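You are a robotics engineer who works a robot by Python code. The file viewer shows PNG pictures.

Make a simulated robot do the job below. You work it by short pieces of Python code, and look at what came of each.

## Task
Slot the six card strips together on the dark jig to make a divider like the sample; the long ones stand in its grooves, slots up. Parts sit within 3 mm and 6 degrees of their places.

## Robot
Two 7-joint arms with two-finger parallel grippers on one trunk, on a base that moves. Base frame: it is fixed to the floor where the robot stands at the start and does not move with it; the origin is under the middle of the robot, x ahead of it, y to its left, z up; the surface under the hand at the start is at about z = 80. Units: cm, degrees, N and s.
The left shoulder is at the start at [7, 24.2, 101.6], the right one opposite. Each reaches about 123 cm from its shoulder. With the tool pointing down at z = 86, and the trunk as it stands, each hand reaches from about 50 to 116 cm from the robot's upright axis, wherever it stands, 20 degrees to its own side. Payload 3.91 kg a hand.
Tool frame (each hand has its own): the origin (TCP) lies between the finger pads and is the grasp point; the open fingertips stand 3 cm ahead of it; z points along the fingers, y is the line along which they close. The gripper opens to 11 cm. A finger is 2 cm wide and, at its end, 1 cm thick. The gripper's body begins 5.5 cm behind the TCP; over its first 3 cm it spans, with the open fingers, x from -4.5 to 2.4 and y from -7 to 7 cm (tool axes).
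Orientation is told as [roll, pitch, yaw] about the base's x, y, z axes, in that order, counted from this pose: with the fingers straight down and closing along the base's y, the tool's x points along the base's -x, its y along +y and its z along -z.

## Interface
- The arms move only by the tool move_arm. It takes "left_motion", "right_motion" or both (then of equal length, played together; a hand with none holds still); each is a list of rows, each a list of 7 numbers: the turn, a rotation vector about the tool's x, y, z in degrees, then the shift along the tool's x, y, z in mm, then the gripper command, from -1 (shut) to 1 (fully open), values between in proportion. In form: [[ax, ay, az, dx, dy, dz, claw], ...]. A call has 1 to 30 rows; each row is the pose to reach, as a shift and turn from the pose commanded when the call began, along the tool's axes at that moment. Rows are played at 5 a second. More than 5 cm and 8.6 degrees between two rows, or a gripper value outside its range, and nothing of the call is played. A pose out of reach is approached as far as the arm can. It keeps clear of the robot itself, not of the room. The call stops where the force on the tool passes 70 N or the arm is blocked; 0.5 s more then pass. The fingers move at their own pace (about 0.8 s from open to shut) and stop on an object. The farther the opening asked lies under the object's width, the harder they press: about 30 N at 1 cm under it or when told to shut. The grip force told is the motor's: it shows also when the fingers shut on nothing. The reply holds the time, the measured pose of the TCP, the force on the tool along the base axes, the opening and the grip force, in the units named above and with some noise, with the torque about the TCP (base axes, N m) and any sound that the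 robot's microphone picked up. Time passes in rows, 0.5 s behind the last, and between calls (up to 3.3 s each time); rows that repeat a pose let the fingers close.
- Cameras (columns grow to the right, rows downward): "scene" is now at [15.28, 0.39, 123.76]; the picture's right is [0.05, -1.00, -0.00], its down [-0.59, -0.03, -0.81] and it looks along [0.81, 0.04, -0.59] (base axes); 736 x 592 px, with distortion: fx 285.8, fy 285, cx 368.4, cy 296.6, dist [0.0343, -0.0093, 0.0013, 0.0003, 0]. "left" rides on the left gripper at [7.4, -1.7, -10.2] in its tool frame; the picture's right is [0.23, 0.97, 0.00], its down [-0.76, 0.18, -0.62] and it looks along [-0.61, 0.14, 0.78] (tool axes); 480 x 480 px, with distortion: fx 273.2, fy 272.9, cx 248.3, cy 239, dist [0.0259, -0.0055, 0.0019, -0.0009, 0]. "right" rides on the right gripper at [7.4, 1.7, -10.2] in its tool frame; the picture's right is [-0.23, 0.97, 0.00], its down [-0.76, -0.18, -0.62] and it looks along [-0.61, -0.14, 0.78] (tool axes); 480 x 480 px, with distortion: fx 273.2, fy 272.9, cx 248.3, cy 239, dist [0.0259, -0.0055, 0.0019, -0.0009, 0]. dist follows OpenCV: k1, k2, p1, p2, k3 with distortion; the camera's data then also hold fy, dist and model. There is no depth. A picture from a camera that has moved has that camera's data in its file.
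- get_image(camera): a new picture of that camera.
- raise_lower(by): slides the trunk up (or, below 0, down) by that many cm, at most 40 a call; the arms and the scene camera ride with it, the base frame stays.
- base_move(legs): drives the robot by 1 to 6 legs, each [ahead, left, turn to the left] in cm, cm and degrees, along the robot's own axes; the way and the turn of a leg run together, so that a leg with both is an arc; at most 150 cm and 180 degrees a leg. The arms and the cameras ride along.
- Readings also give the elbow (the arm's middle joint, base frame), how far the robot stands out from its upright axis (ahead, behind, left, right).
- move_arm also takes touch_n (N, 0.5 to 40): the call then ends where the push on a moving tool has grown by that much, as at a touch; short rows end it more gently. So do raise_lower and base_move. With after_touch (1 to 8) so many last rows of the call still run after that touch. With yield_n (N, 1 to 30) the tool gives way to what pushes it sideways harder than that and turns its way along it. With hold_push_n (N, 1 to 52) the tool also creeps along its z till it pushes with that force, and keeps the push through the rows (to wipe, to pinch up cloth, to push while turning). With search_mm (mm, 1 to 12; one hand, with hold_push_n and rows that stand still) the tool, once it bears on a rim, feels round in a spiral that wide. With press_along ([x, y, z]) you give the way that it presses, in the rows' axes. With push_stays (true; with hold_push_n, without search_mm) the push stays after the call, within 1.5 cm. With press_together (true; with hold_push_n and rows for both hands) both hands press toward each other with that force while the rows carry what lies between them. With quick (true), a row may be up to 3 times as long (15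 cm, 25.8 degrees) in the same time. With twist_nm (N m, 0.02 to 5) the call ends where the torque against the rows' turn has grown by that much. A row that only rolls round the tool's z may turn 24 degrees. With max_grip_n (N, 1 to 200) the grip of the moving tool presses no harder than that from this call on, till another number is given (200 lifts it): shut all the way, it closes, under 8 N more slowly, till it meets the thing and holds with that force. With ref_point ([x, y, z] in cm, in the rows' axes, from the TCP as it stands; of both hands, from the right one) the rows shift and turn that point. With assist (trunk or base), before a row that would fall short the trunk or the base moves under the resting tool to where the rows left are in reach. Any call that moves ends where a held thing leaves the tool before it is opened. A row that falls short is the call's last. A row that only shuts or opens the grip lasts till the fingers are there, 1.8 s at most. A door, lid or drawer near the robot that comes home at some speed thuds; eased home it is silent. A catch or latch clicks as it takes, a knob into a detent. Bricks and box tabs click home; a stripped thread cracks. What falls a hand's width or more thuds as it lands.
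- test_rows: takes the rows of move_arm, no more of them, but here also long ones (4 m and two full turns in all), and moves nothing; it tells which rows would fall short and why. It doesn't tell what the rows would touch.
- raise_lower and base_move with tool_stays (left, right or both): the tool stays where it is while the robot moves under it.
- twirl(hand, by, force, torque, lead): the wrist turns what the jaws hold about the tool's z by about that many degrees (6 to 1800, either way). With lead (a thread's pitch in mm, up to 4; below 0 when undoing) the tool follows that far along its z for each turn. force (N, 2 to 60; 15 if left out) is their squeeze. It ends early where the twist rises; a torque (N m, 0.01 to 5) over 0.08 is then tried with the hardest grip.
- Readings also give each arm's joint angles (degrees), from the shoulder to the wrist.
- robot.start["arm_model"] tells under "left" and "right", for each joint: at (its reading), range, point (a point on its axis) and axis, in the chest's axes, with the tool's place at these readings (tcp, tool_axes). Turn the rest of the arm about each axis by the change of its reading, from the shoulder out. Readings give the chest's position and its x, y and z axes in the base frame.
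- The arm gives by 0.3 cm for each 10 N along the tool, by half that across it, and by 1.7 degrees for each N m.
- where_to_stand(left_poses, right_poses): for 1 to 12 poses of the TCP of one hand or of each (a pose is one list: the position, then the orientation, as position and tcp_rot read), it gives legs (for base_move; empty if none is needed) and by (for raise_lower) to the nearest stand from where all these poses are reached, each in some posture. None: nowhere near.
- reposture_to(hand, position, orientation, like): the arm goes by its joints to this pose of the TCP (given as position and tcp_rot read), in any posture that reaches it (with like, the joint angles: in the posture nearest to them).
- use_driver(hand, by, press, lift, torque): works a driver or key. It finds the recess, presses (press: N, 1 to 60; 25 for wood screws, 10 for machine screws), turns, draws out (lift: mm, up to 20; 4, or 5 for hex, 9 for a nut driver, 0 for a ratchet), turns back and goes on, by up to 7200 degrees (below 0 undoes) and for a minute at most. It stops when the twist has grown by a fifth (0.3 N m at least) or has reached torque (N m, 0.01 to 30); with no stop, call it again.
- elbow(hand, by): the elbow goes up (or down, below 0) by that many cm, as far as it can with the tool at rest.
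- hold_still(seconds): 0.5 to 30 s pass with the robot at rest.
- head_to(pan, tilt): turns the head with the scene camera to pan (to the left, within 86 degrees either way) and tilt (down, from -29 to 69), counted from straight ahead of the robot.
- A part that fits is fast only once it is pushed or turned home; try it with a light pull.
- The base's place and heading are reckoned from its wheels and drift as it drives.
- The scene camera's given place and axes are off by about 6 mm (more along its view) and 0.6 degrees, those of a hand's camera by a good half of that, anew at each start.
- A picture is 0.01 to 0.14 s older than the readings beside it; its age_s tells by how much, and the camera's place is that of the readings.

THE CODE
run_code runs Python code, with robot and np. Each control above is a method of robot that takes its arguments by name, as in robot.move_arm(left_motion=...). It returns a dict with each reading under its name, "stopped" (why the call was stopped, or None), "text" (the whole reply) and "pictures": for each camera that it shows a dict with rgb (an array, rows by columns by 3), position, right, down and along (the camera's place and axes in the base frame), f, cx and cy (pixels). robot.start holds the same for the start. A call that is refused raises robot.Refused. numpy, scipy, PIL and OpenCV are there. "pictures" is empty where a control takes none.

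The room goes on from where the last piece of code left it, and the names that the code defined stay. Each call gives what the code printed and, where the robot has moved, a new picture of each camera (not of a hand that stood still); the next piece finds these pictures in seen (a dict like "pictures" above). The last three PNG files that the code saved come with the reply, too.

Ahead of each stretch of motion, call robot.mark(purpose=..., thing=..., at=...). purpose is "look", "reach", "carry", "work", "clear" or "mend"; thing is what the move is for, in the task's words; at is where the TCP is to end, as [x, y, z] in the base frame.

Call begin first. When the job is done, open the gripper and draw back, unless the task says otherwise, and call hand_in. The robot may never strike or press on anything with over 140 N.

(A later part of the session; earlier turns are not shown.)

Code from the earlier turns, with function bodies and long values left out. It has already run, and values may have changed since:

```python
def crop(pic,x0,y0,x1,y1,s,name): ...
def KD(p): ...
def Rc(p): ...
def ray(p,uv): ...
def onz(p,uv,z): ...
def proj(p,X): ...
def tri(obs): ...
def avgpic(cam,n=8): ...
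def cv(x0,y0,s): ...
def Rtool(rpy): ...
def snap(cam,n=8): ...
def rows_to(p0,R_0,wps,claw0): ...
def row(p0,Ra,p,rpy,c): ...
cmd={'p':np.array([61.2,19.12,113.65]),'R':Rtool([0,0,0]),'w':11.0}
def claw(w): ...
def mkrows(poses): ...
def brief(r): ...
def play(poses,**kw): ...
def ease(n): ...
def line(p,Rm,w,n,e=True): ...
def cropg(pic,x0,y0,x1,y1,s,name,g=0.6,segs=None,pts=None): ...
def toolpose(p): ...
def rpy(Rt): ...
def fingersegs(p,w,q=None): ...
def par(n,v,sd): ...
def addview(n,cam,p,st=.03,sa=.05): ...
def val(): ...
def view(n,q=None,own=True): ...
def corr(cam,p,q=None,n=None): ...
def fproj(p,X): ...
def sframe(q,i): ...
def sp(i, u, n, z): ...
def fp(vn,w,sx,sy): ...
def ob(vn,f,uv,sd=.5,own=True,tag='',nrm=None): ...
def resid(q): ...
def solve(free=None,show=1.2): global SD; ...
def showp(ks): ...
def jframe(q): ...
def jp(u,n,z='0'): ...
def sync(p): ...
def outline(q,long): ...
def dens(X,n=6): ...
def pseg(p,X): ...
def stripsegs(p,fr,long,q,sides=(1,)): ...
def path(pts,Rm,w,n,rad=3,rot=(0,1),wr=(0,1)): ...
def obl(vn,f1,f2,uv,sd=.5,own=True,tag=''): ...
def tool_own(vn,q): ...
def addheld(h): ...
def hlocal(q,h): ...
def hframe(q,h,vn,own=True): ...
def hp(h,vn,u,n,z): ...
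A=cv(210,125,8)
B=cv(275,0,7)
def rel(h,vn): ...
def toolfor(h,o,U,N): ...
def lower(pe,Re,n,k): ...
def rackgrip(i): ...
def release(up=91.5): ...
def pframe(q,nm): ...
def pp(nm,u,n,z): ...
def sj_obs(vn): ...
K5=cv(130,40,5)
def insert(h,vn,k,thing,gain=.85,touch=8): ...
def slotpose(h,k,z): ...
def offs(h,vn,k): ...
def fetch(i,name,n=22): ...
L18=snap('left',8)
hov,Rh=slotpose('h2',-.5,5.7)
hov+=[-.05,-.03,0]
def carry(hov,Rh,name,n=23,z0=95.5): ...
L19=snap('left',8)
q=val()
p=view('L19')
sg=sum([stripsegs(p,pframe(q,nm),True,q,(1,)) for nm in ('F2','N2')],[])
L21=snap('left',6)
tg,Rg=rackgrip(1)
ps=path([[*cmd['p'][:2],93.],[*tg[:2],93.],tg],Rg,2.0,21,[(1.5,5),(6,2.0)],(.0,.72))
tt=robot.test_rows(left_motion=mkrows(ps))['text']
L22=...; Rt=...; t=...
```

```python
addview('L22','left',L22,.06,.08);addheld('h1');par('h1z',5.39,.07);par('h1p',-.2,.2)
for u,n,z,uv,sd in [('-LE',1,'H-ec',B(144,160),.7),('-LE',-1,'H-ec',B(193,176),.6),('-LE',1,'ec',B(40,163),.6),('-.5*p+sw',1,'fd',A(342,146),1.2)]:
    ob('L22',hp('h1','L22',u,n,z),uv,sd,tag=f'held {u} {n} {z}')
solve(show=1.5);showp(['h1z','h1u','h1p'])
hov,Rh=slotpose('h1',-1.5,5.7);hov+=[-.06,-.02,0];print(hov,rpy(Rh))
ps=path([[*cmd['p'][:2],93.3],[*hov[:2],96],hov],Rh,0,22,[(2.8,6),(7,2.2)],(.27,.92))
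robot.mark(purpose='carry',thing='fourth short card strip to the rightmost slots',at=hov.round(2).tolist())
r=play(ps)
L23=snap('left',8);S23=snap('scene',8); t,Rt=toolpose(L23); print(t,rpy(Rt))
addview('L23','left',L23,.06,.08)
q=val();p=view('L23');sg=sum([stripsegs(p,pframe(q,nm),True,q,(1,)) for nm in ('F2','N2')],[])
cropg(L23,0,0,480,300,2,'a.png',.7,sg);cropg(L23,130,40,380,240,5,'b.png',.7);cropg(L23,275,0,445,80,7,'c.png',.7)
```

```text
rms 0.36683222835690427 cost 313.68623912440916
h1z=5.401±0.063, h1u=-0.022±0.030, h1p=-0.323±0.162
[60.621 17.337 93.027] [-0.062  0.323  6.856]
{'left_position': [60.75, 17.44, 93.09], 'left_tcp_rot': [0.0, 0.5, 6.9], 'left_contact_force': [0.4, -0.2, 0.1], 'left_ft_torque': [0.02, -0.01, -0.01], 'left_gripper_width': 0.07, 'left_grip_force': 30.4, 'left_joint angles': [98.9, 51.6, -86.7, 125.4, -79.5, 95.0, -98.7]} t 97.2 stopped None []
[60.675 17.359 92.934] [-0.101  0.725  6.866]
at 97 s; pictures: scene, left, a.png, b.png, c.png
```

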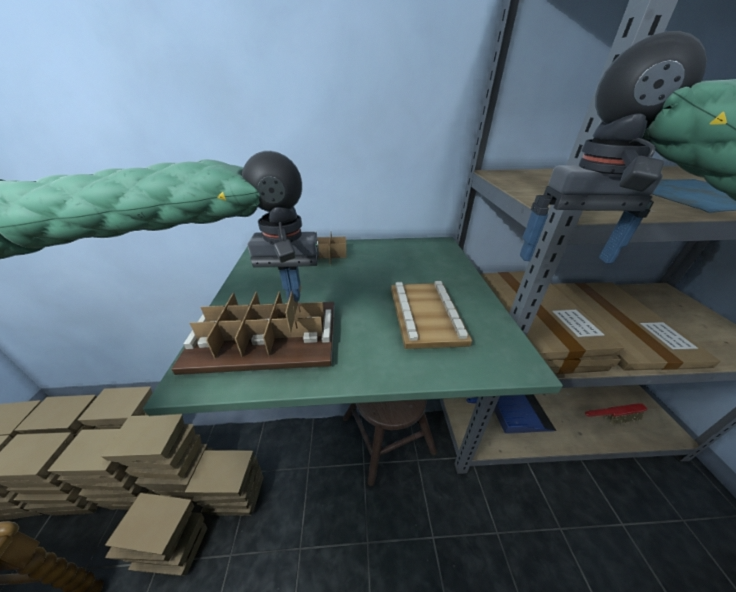

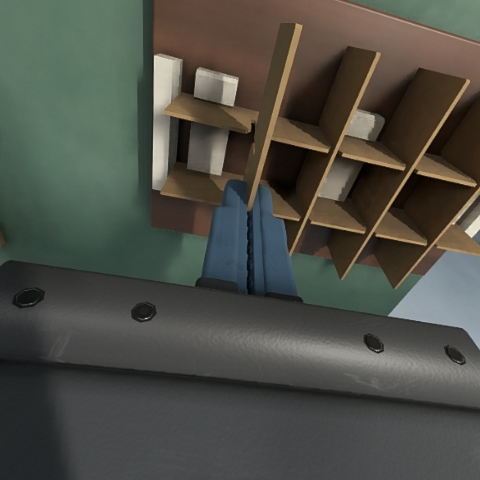

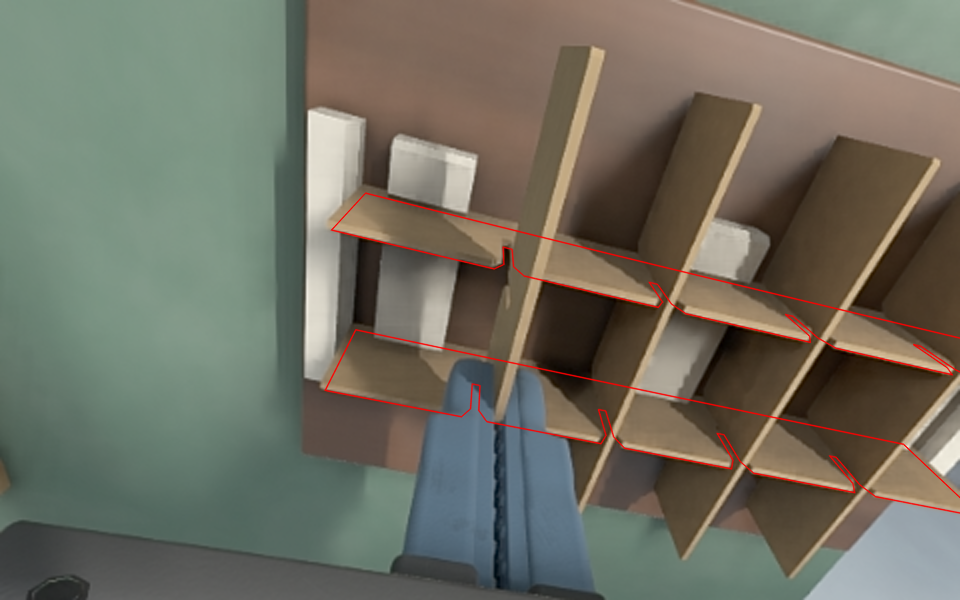

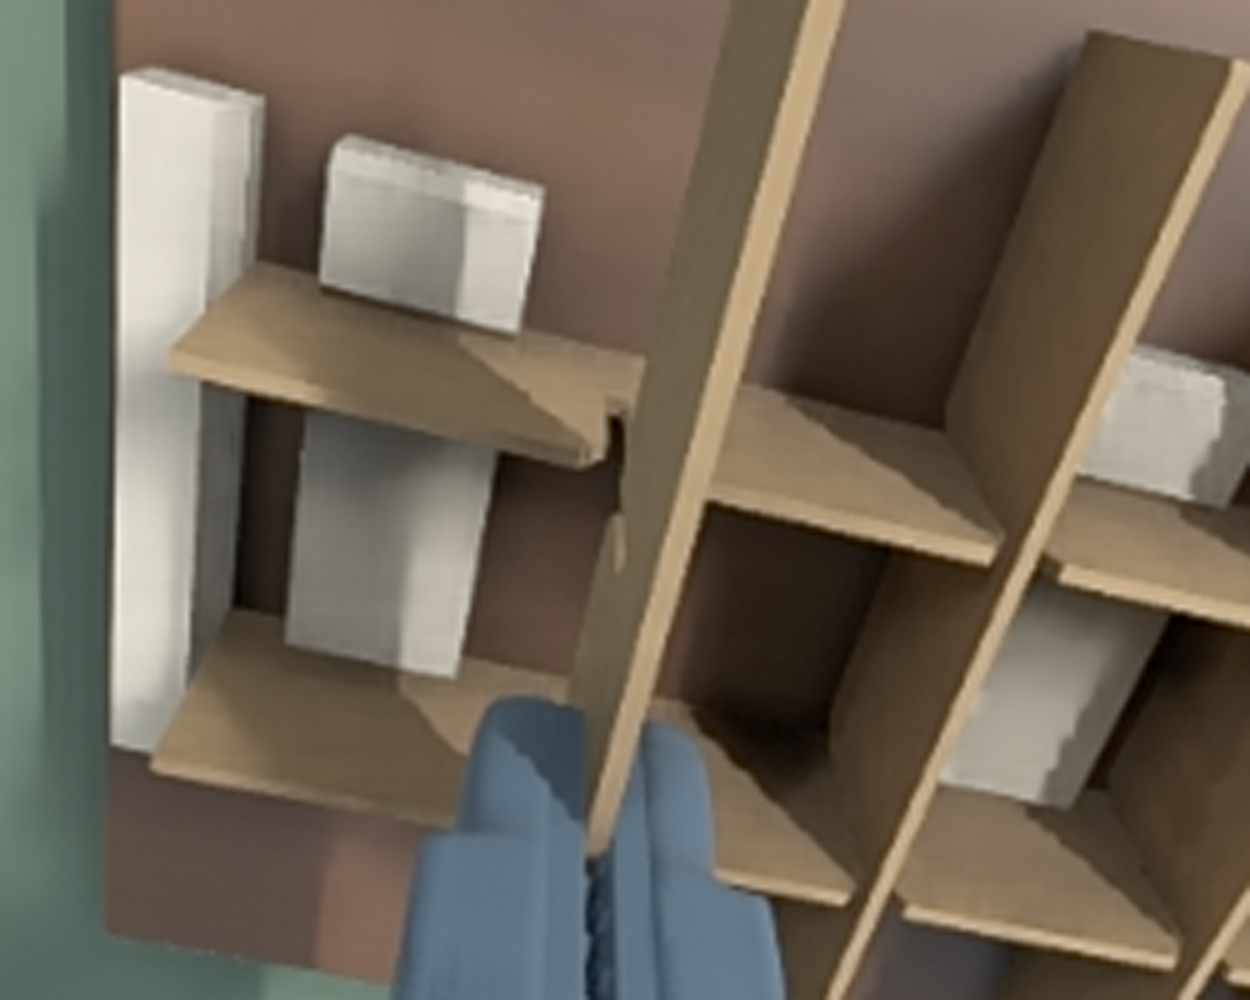

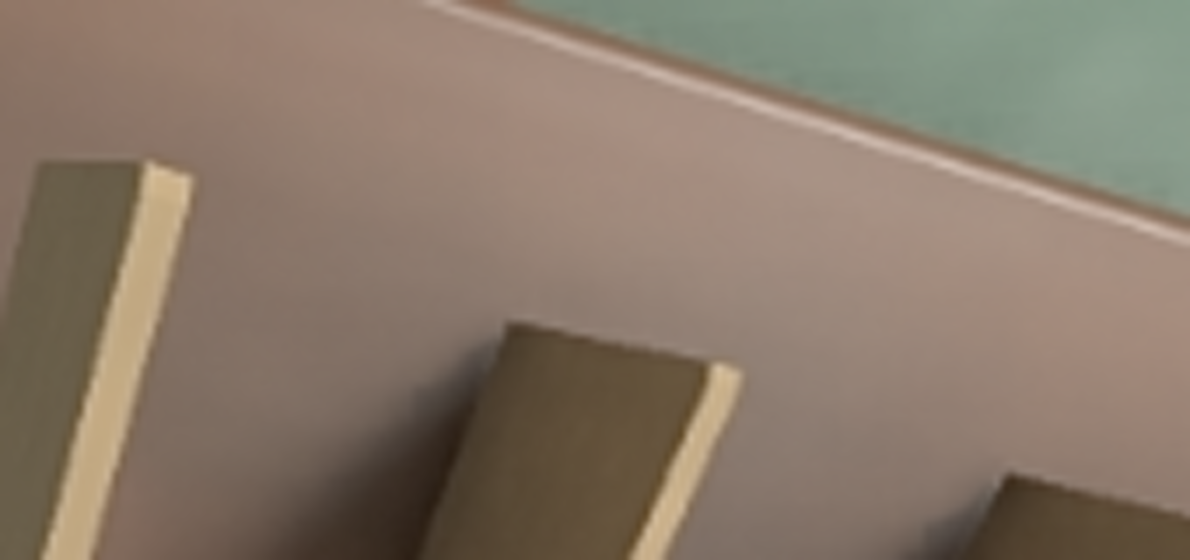

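```python
for nm,u,uv in [('N2','-LL',(172,372)),('N2','-1.5*p-fw',(584,467)),('N2','-.5*p-fw',(988,565)),('N2','-.5*p+fw',(1058,581)),('F2','-LL',(153,772)),('F2','-.5*p-fw',(845,906)),('F2','-.5*p+fw',(903,917)),('F2','.5*p-fw',(1170,969))]:
    ob('L23',pp(nm,u,1,'H'),K5(*uv),.6,tag=nm+u)
for u,n,z,uv in [('-bu+bw','p/2-gw','0',(455,680)),('-bu-bw','p/2-gw','0',(285,644)),('bw','p/2-gw','0',(1069,809)),('-bu+bw','-p/2-gw','0',(518,334)),('-bu-bw','-p/2-gw','0',(320,285))]:
    ob('L23',jp(u,n,z),K5(*uv),.7,tag=f'jig {u} {n} {z}')
solve(show=1.5);showp(['h1z','h1u','F2u','N2u','F2l','N2l']);rel('h1','L23')
if offs('h1','L23',-1.5)<.25:
    r,pe,Re=insert('h1','L23',-1.5,'fourth short card strip down into the slots of the long ones',touch=10)
    L24=snap('left',8);S24=snap('scene',8); t,Rt=toolpose(L24); print(t,rpy(Rt),pe)
    cropg(L24,130,40,380,240,5,'b.png',.7);cropg(S24,160,260,350,380,6,'c.png',.8)
```

```text
rms 0.3636185691002195 cost 321.6991616566481
h1z=5.402±0.063, h1u=-0.024±0.030, F2u=-0.039±0.017, N2u=-0.024±0.016, F2l=0.003±0.360, N2l=-0.109±0.348
held bottom centre in jig u,n,z [-7.447 -0.04   4.263] U [ 0.051 57.294 -0.394] Z [-0.003  0.394 57.294]
corr [ 0.012 -0.079 -5.655] [ 0.044 -0.392 -0.051]
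{'left_position': [60.74, 17.38, 87.36], 'left_tcp_rot': [0.1, 0.2, 7.0], 'left_contact_force': [-0.1, 0.5, 8.8], 'left_ft_torque': [0.15, -0.03, 0.01], 'left_gripper_width': 0.07, 'left_grip_force': 29.9, 'left_joint angles': [95.2, 52.0, -89.4, 126.5, -84.8, 91.7, -98.4]} t 101.1 stopped None []
[60.608 17.408 87.41 ] [-0.023  0.382  7.012] [60.631 17.27  87.242]
at 101 s; pictures: scene, left, b.png, c.png
```

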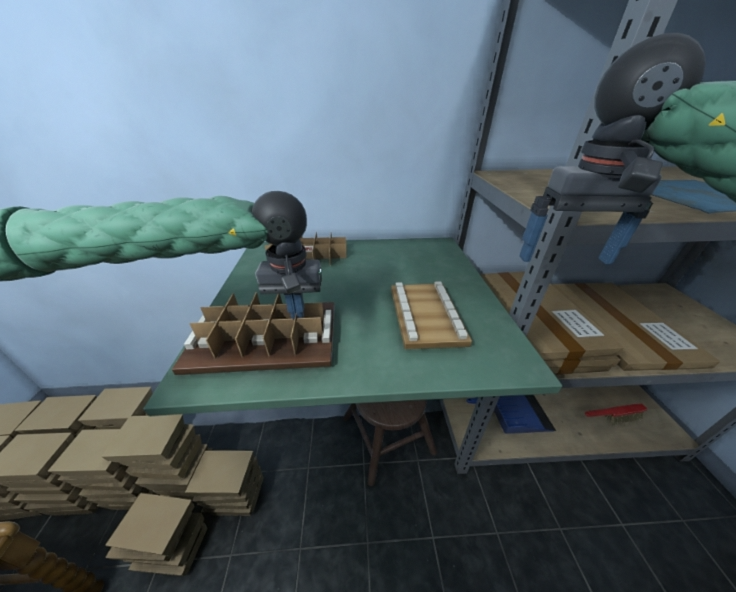

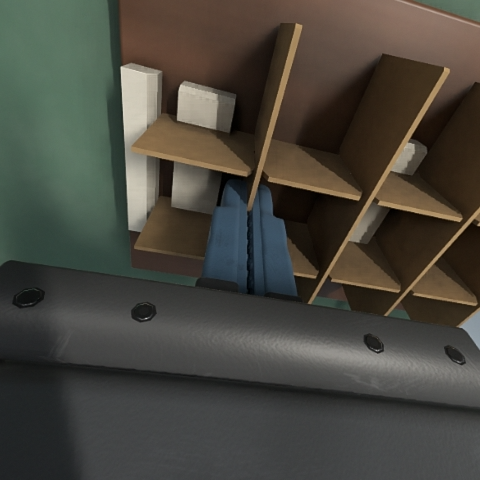

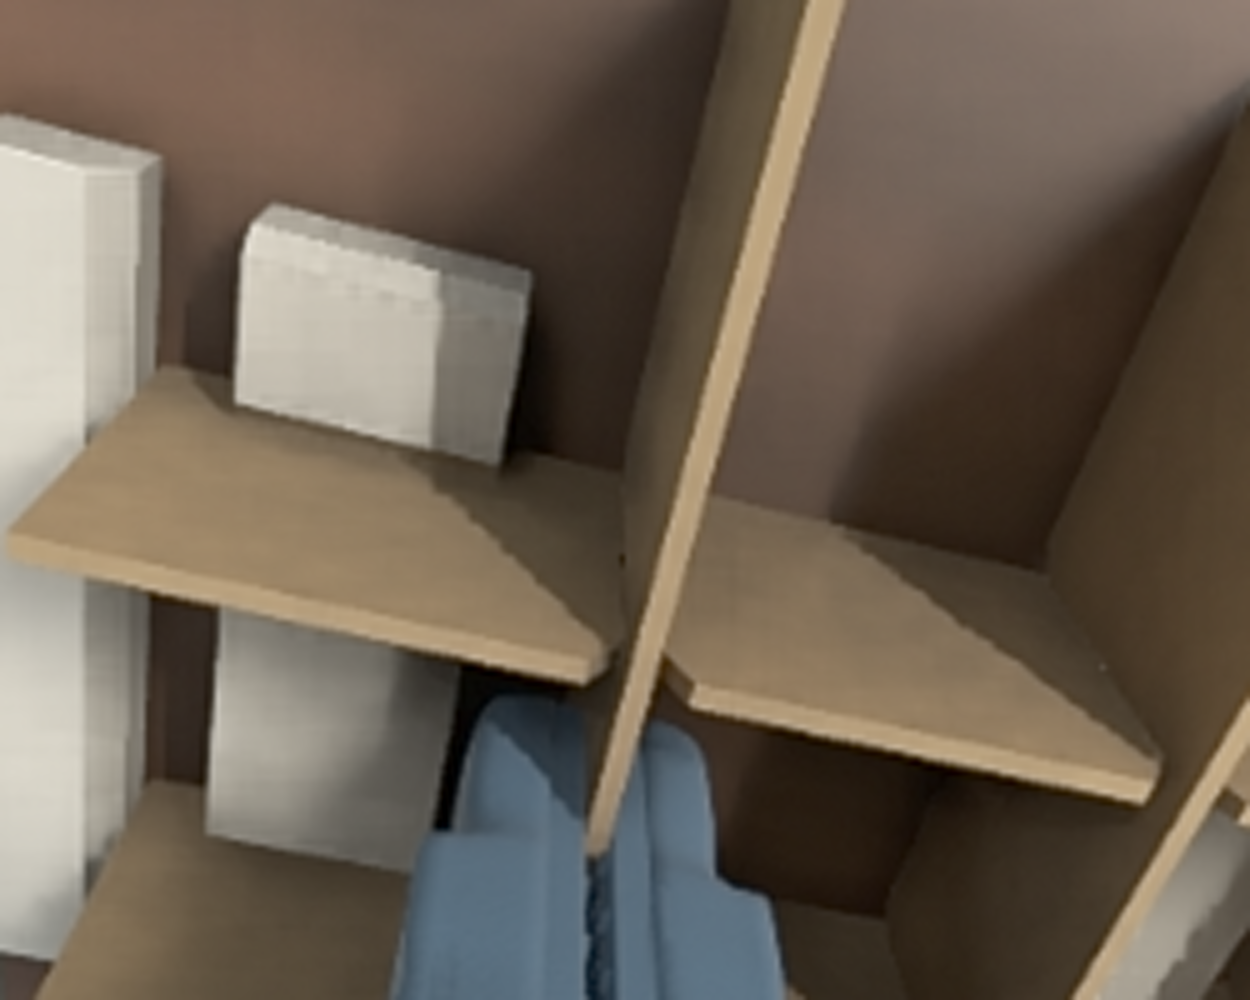

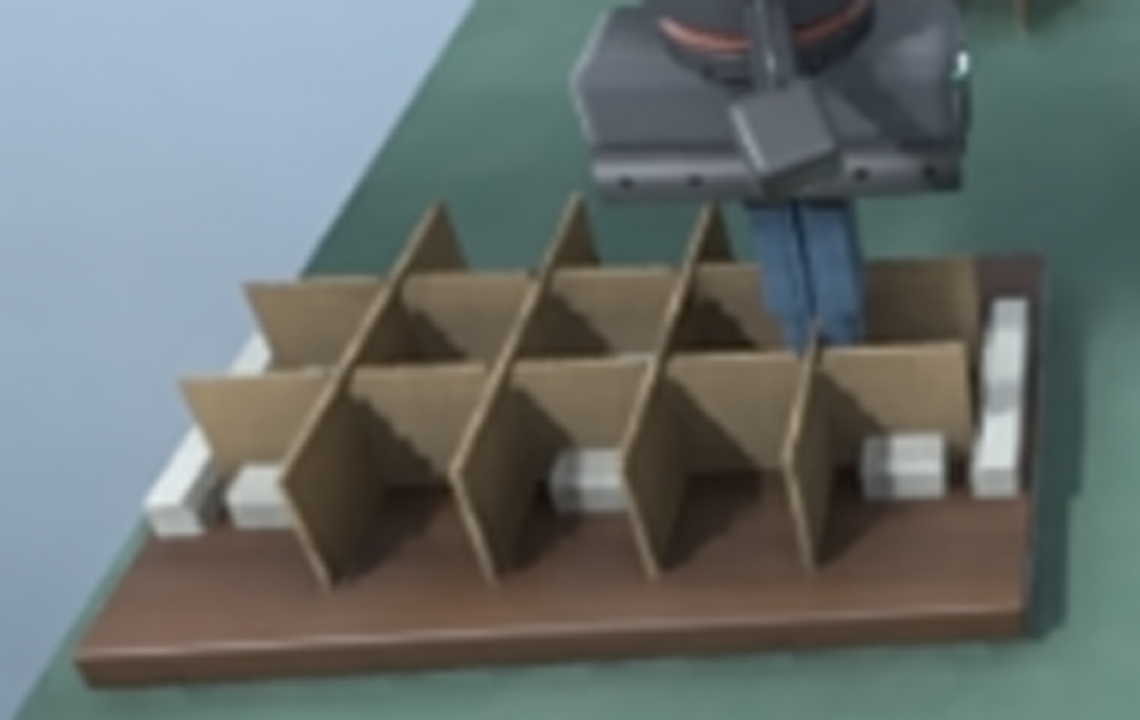

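```python
p0=cmd['p'].copy();Rm=cmd['R'];end=np.array([59.5,22,103.])
robot.mark(purpose='clear',thing='finished divider',at=end.tolist())
cmd['w']=1.7
ps=[(p0,Rm,1.7),(p0+[0,0,.15],Rm,1.7)]+path([[*p0[:2],95],end],Rm,11,13,[(3,4)],wr=(.5,1))
r=play(ps)
L25=snap('left',10);S25=snap('scene',10);addview('L25','left',L25,.06,.08);addview('S25','scene',S25,.05,.07)
q=val();jo,JU,JN=jframe(q);zz=np.array([0,0,1.]);o0=jo-zz*q['bh']
def ideal(p):
    sg=[]
    for n in(-.5,.5):
        o=o0+JN*n*q['p'];sg.append(pseg(p,[o-JU*12.5,o-JU*12.5+zz*q['H'],o+JU*12.5+zz*q['H'],o+JU*12.5]))
    for k in(-1.5,-.5,.5,1.5):
        o=o0+JU*k*q['p'];sg.append(pseg(p,[o-JN*7.5,o-JN*7.5+zz*q['H'],o+JN*7.5+zz*q['H'],o+JN*7.5]))
    return sg
cropg(L25,100,20,440,240,4,'a.png',.7,ideal(view('L25')));cropg(L25,100,20,440,240,4,'b.png',.7);cropg(S25,160,270,350,380,7,'c.png',.8,ideal(view('S25')))
```

```text
{'left_position': [59.51, 22.12, 102.9], 'left_tcp_rot': [0.1, 0.3, 6.9], 'left_contact_force': [-0.1, 0.8, -0.8], 'left_ft_torque': [0.02, 0.02, -0.01], 'left_gripper_width': 11.0, 'left_grip_force': 0.0, 'left_joint angles': [104.5, 55.7, -81.3, 123.8, -71.5, 102.1, -102.4]} t 105.5 stopped None []
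at 106 s; pictures: scene, left, a.png, b.png, c.png
```

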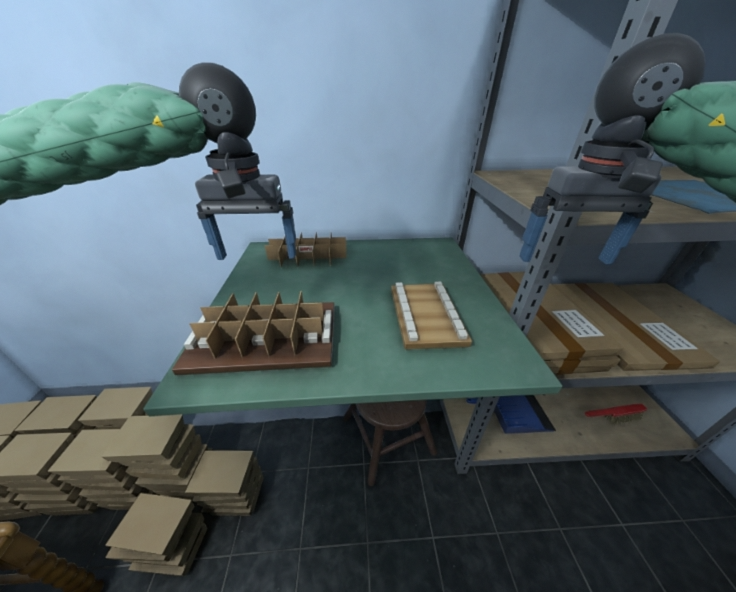

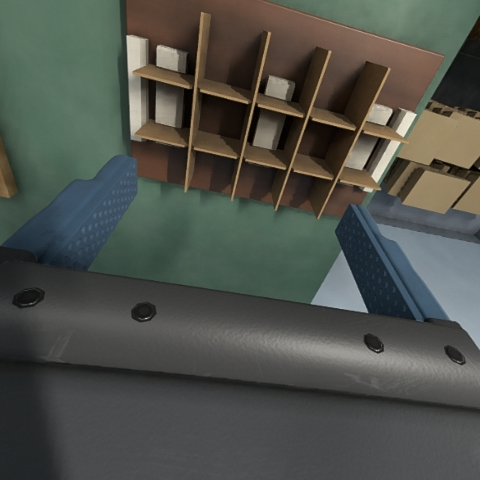

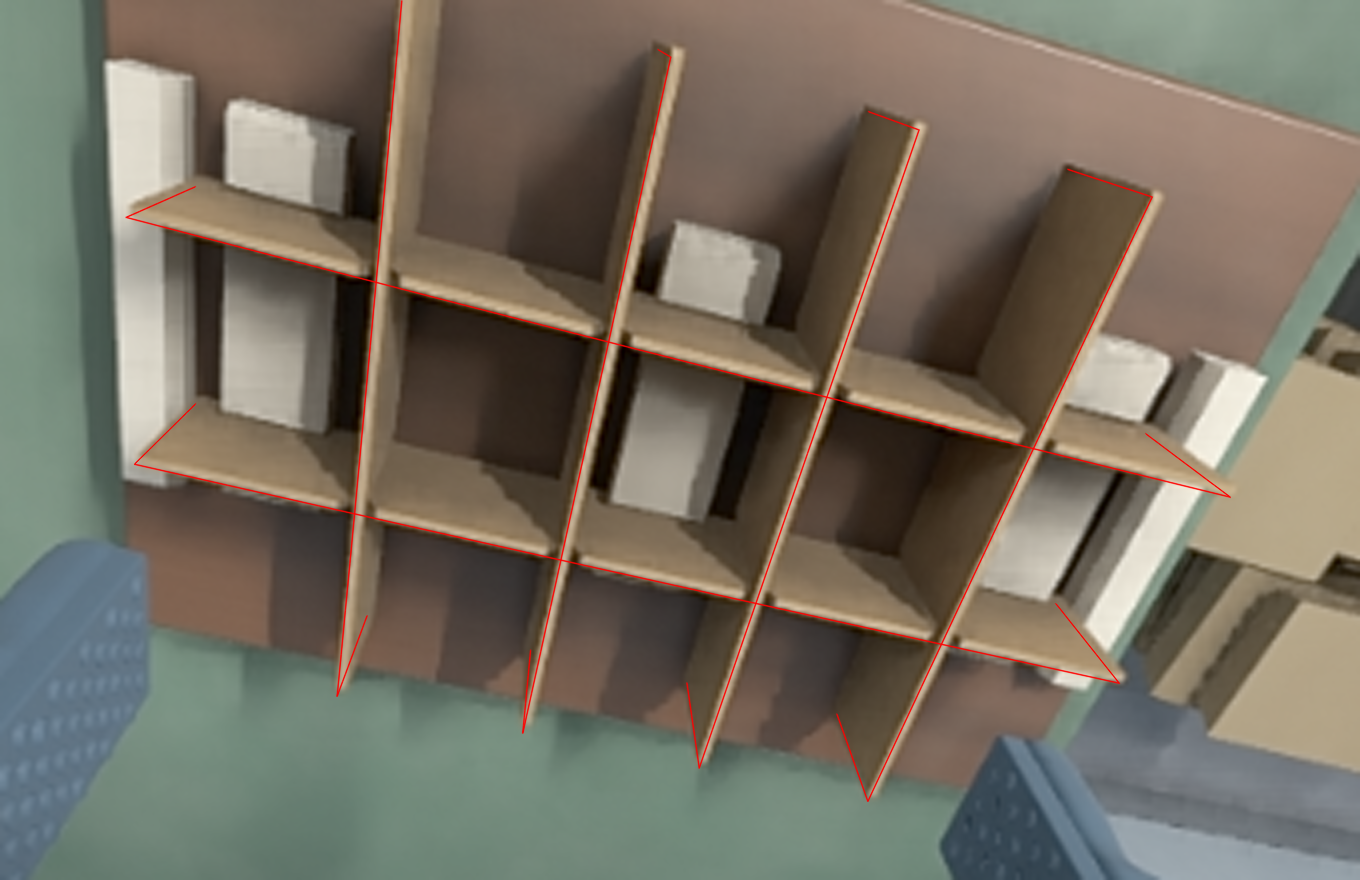

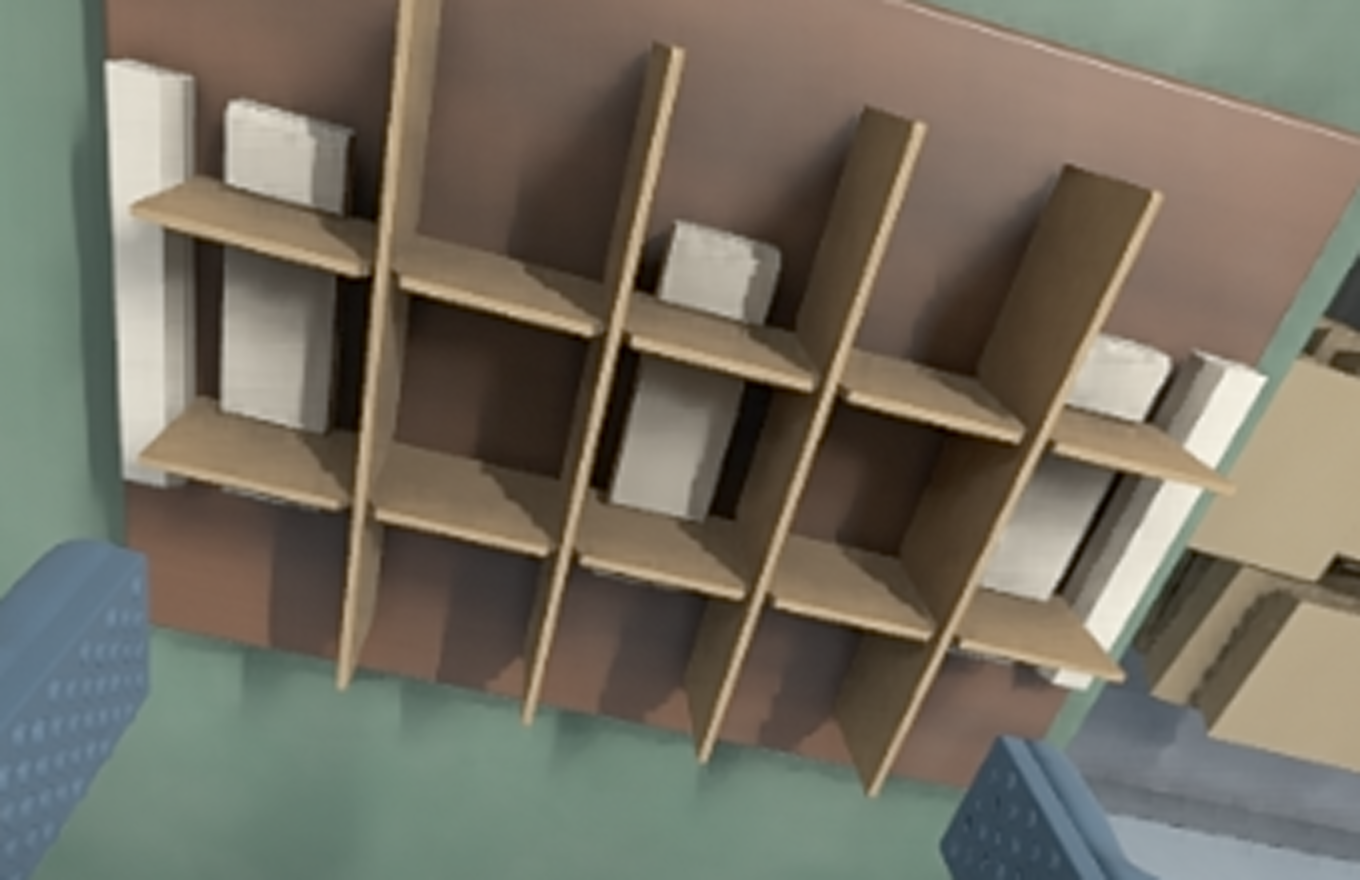

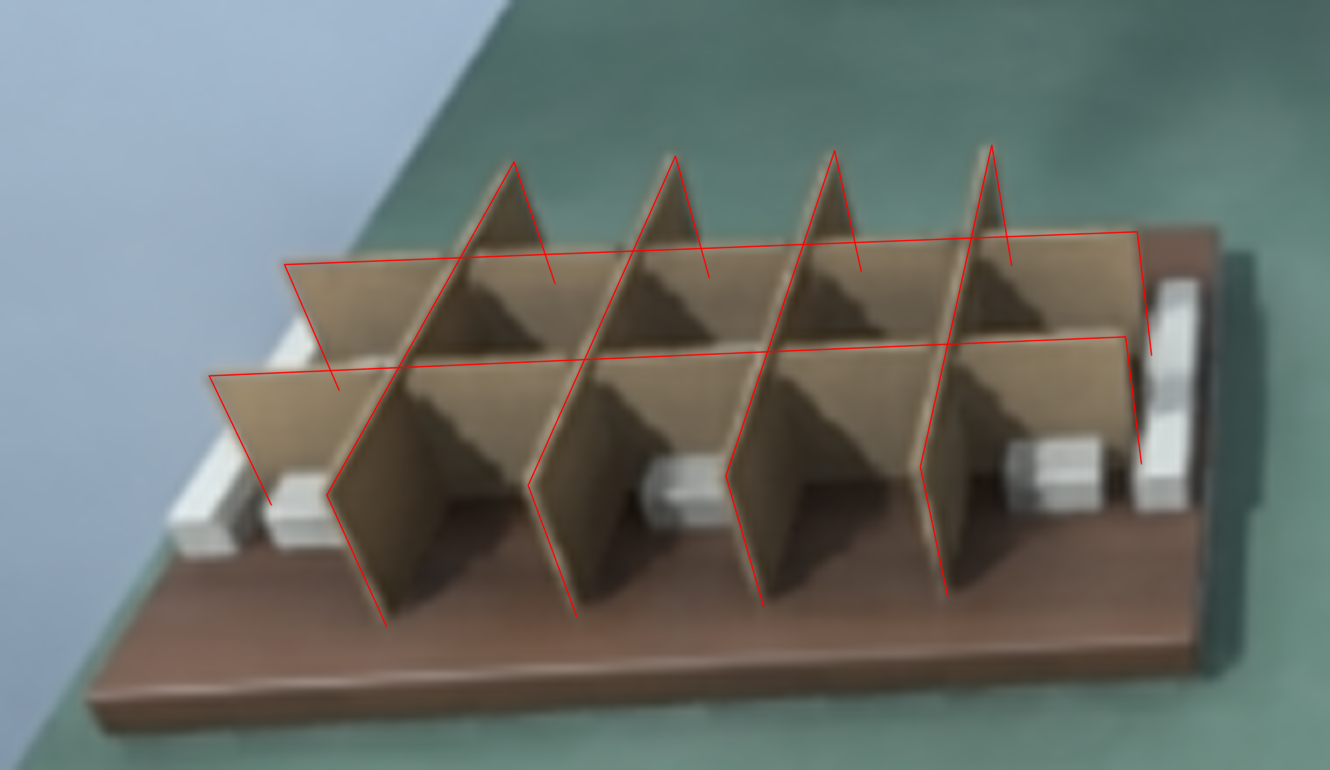

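```python
M4=cv(100,20,4);M7=cv(160,270,7)
for u,n,z,uv in [('-s1','-sl','0',(106,64)),('s1','-sl','0',(1267,378)),('s1','sl','0',(1088,690)),('-s1','sl','0',(123,478)),('-bu-bw','p/2-gw','0',(220,412)),('-bw','p/2-gw','0',(612,503)),('bw','p/2-gw','0',(702,521)),('bu+bw','p/2-gw','0',(1049,602)),('bu+bw','-p/2-gw','0',(1140,423)),('-bu-bw','-p/2-gw','0',(224,182))]:
    ob('L25',jp(u,n,z),M4(*uv),.6,tag=f'jig {u} {n} {z}')
for u,n,z,uv in [('JU','-JN','-bh',(84,699)),('-JU','JN','-bh',(1220,226)),('-JU','-JN','-bh',(1198,638)),('-s1','sl','0',(1200,279))]: ob('S25',jp(u,n,z),M7(*uv),.5,tag='jig')
solve(show=1.5);q=val();jo,JU,JN=jframe(q);M=np.stack([JU,JN,[0,0,1]]);pl,psn=view('L25'),view('S25')
for want,a,b in [((7.5,-7.5),(1158,194),(324,493)),((7.5,7.5),(872,797),(512,158)),((2.5,-7.5),(921,123),(527,481)),((2.5,7.5),(703,764),(672,151)),((-2.5,-7.5),(678,48),(723,474)),((-2.5,7.5),(528,725),(833,149)),((-7.5,7.5),(342,689),(989,143)),((12.5,-2.5),(1235,491),(207,377)),((-12.5,-2.5),(131,210),(1127,331)),((12.5,2.5),(1124,677),(283,262)),((-12.5,2.5),(139,459),(1138,229))]:
    X,e=tri([(pl,M4(*a)),(psn,M7(*b))]);print(want,'off mm',(10*(M@(X-jo)-[*want,q['H']-q['bh']])).round(1))
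```

```text
rms 0.361165857509591 cost 330.38821096514386
(7.5, -7.5) off mm [0.7 0.3 0.8]
(7.5, 7.5) off mm [-0.9 -2.5  3.5]
(2.5, -7.5) off mm [-0.3 -0.2  2.1]
(2.5, 7.5) off mm [-0.4 -2.8  4.3]
(-2.5, -7.5) off mm [ 0.8 -0.6  1.6]
(-2.5, 7.5) off mm [ 0.3 -3.1  2.8]
(-7.5, 7.5) off mm [ 1.  -2.7  2.7]
(12.5, -2.5) off mm [ 0.4 -0.5  0.3]
(-12.5, -2.5) off mm [ 0.5 -0.5  2.1]
(12.5, 2.5) off mm [-0.9 -1.8  2.5]
(-12.5, 2.5) off mm [ 0.5 -0.5  1.1]
at 106 s; pictures: none, as the robot has not moved
```

```python
q=val();jo,JU,JN=jframe(q);o0=jo-zz*q['bh'];M2=cv(0,0,2)
def onplane(p,uv,nv,d):
    o,dr=ray(p,uv);X=o+dr*(d-(o-jo)@nv)/(dr@nv);return M@(X-jo)-[0,0,q['H']-q['bh']]
for vn,k,uv in [('L23',.5,(683,560)),('L23',1.5,(791,578)),('L23',-.5,(757,105)),('L23',.5,(936,160)),('L19',1.5,(683,560)),('L19',1.5,(944,163))]:
    print(vn,k,'u,n,dz',onplane(view(vn),M2(*uv),JU,k*q['p']-.03))
for k,uv in [(1.5,(872,797)),(.5,(703,764)),(-.5,(528,725)),(-1.5,(342,689))]:
    print('final, far end by strip length',k,onplane(pl,M4(*uv),JN,q['LE']-q['ec']))
cropg(L23,240,20,480,300,4,'a.png',.7,ideal(view('L23')));cropg(L25,110,0,430,230,4,'b.png',.7,ideal(view('L25')))
```

```text
L23 0.5 u,n,dz [2.469 7.462 0.001]
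L23 1.5 u,n,dz [ 7.467  7.464 -0.026]
L23 -0.5 u,n,dz [-2.529 -7.522 -0.093]
L23 0.5 u,n,dz [ 2.469 -7.462 -0.063]
L19 1.5 u,n,dz [ 7.467  7.524 -0.084]
L19 1.5 u,n,dz [ 7.467 -7.478 -0.034]
final, far end by strip length 1.5 [7.496 7.377 0.136]
final, far end by strip length 0.5 [2.52  7.377 0.157]
final, far end by strip length -0.5 [-2.412  7.377 -0.07 ]
final, far end by strip length -1.5 [-7.406  7.377 -0.019]
at 106 s; pictures: a.png, b.png
```

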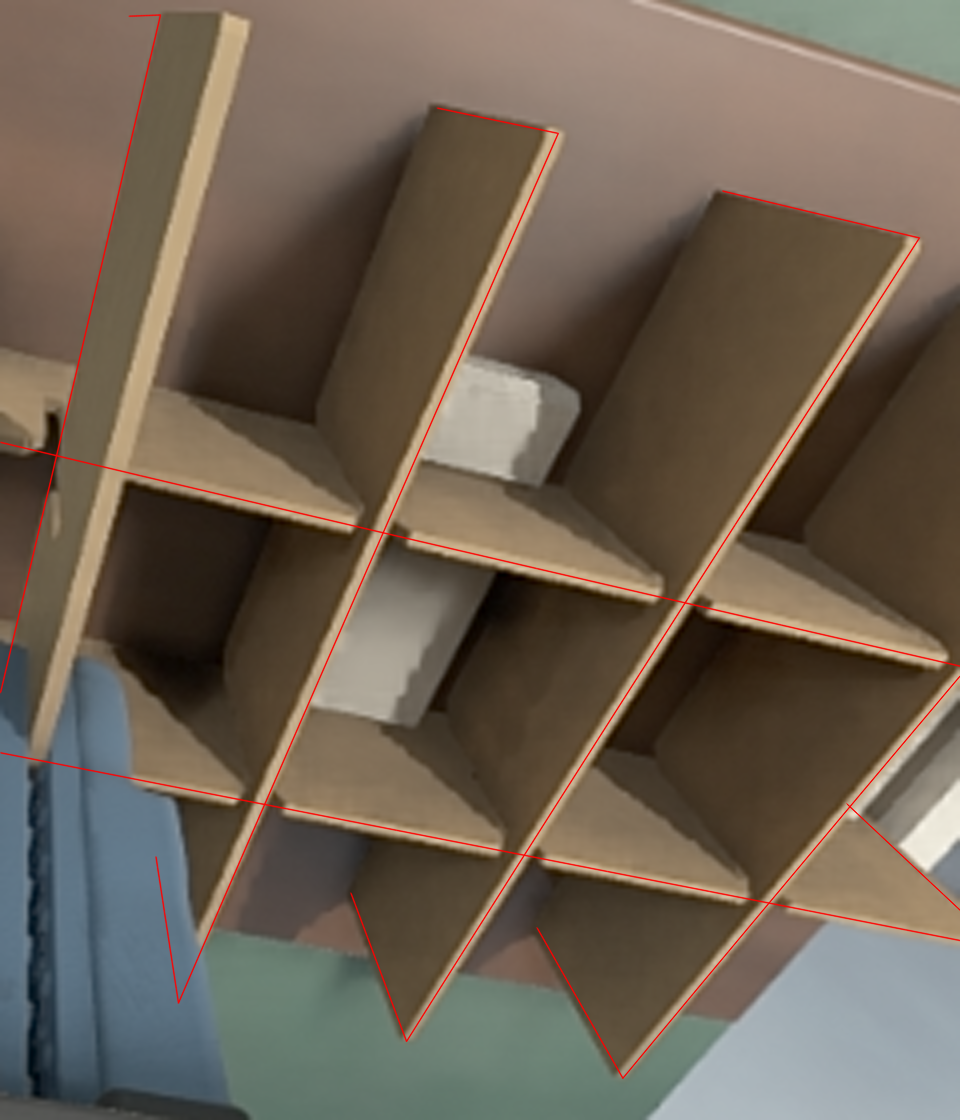

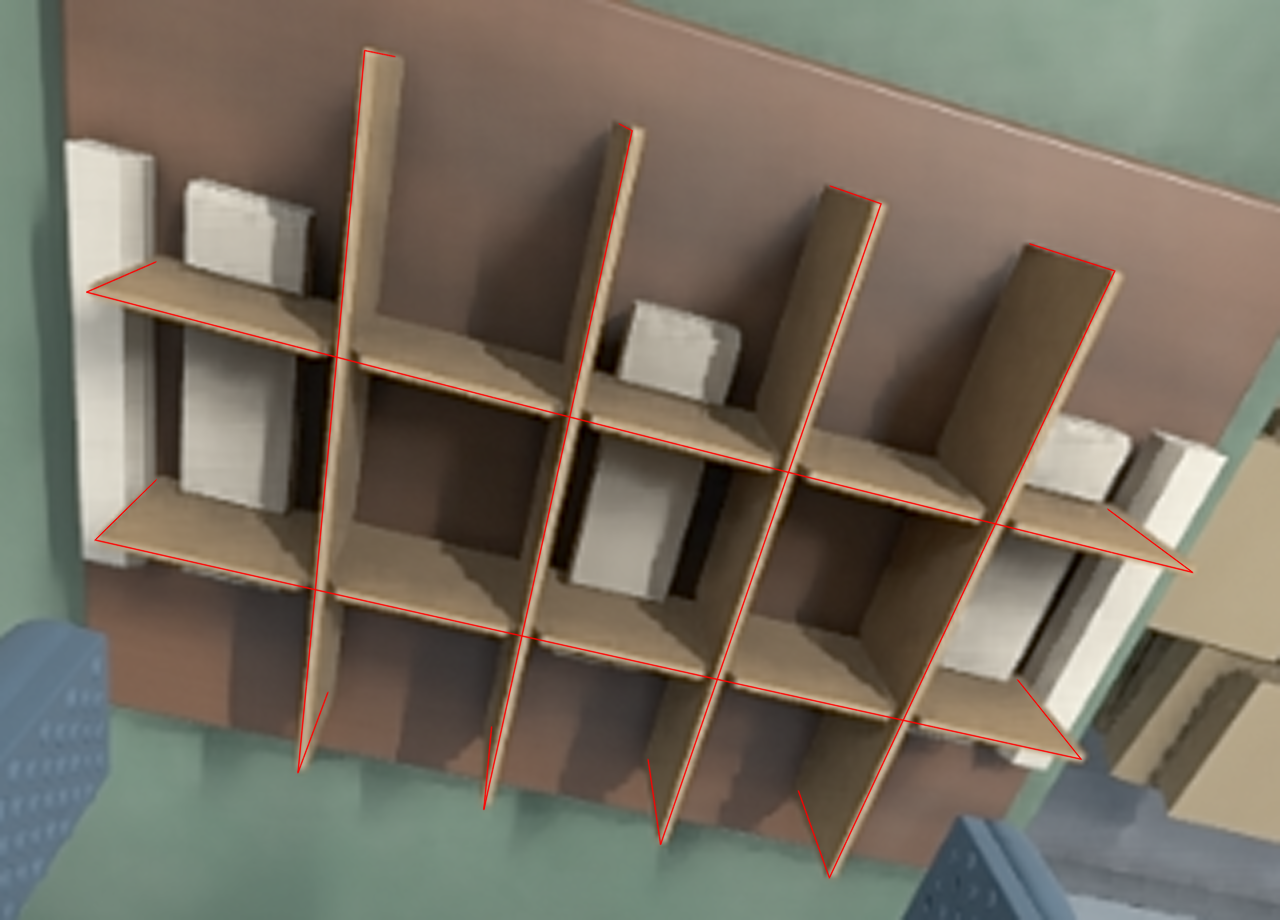

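Request:
hand_in()

```text
Handed in.
```

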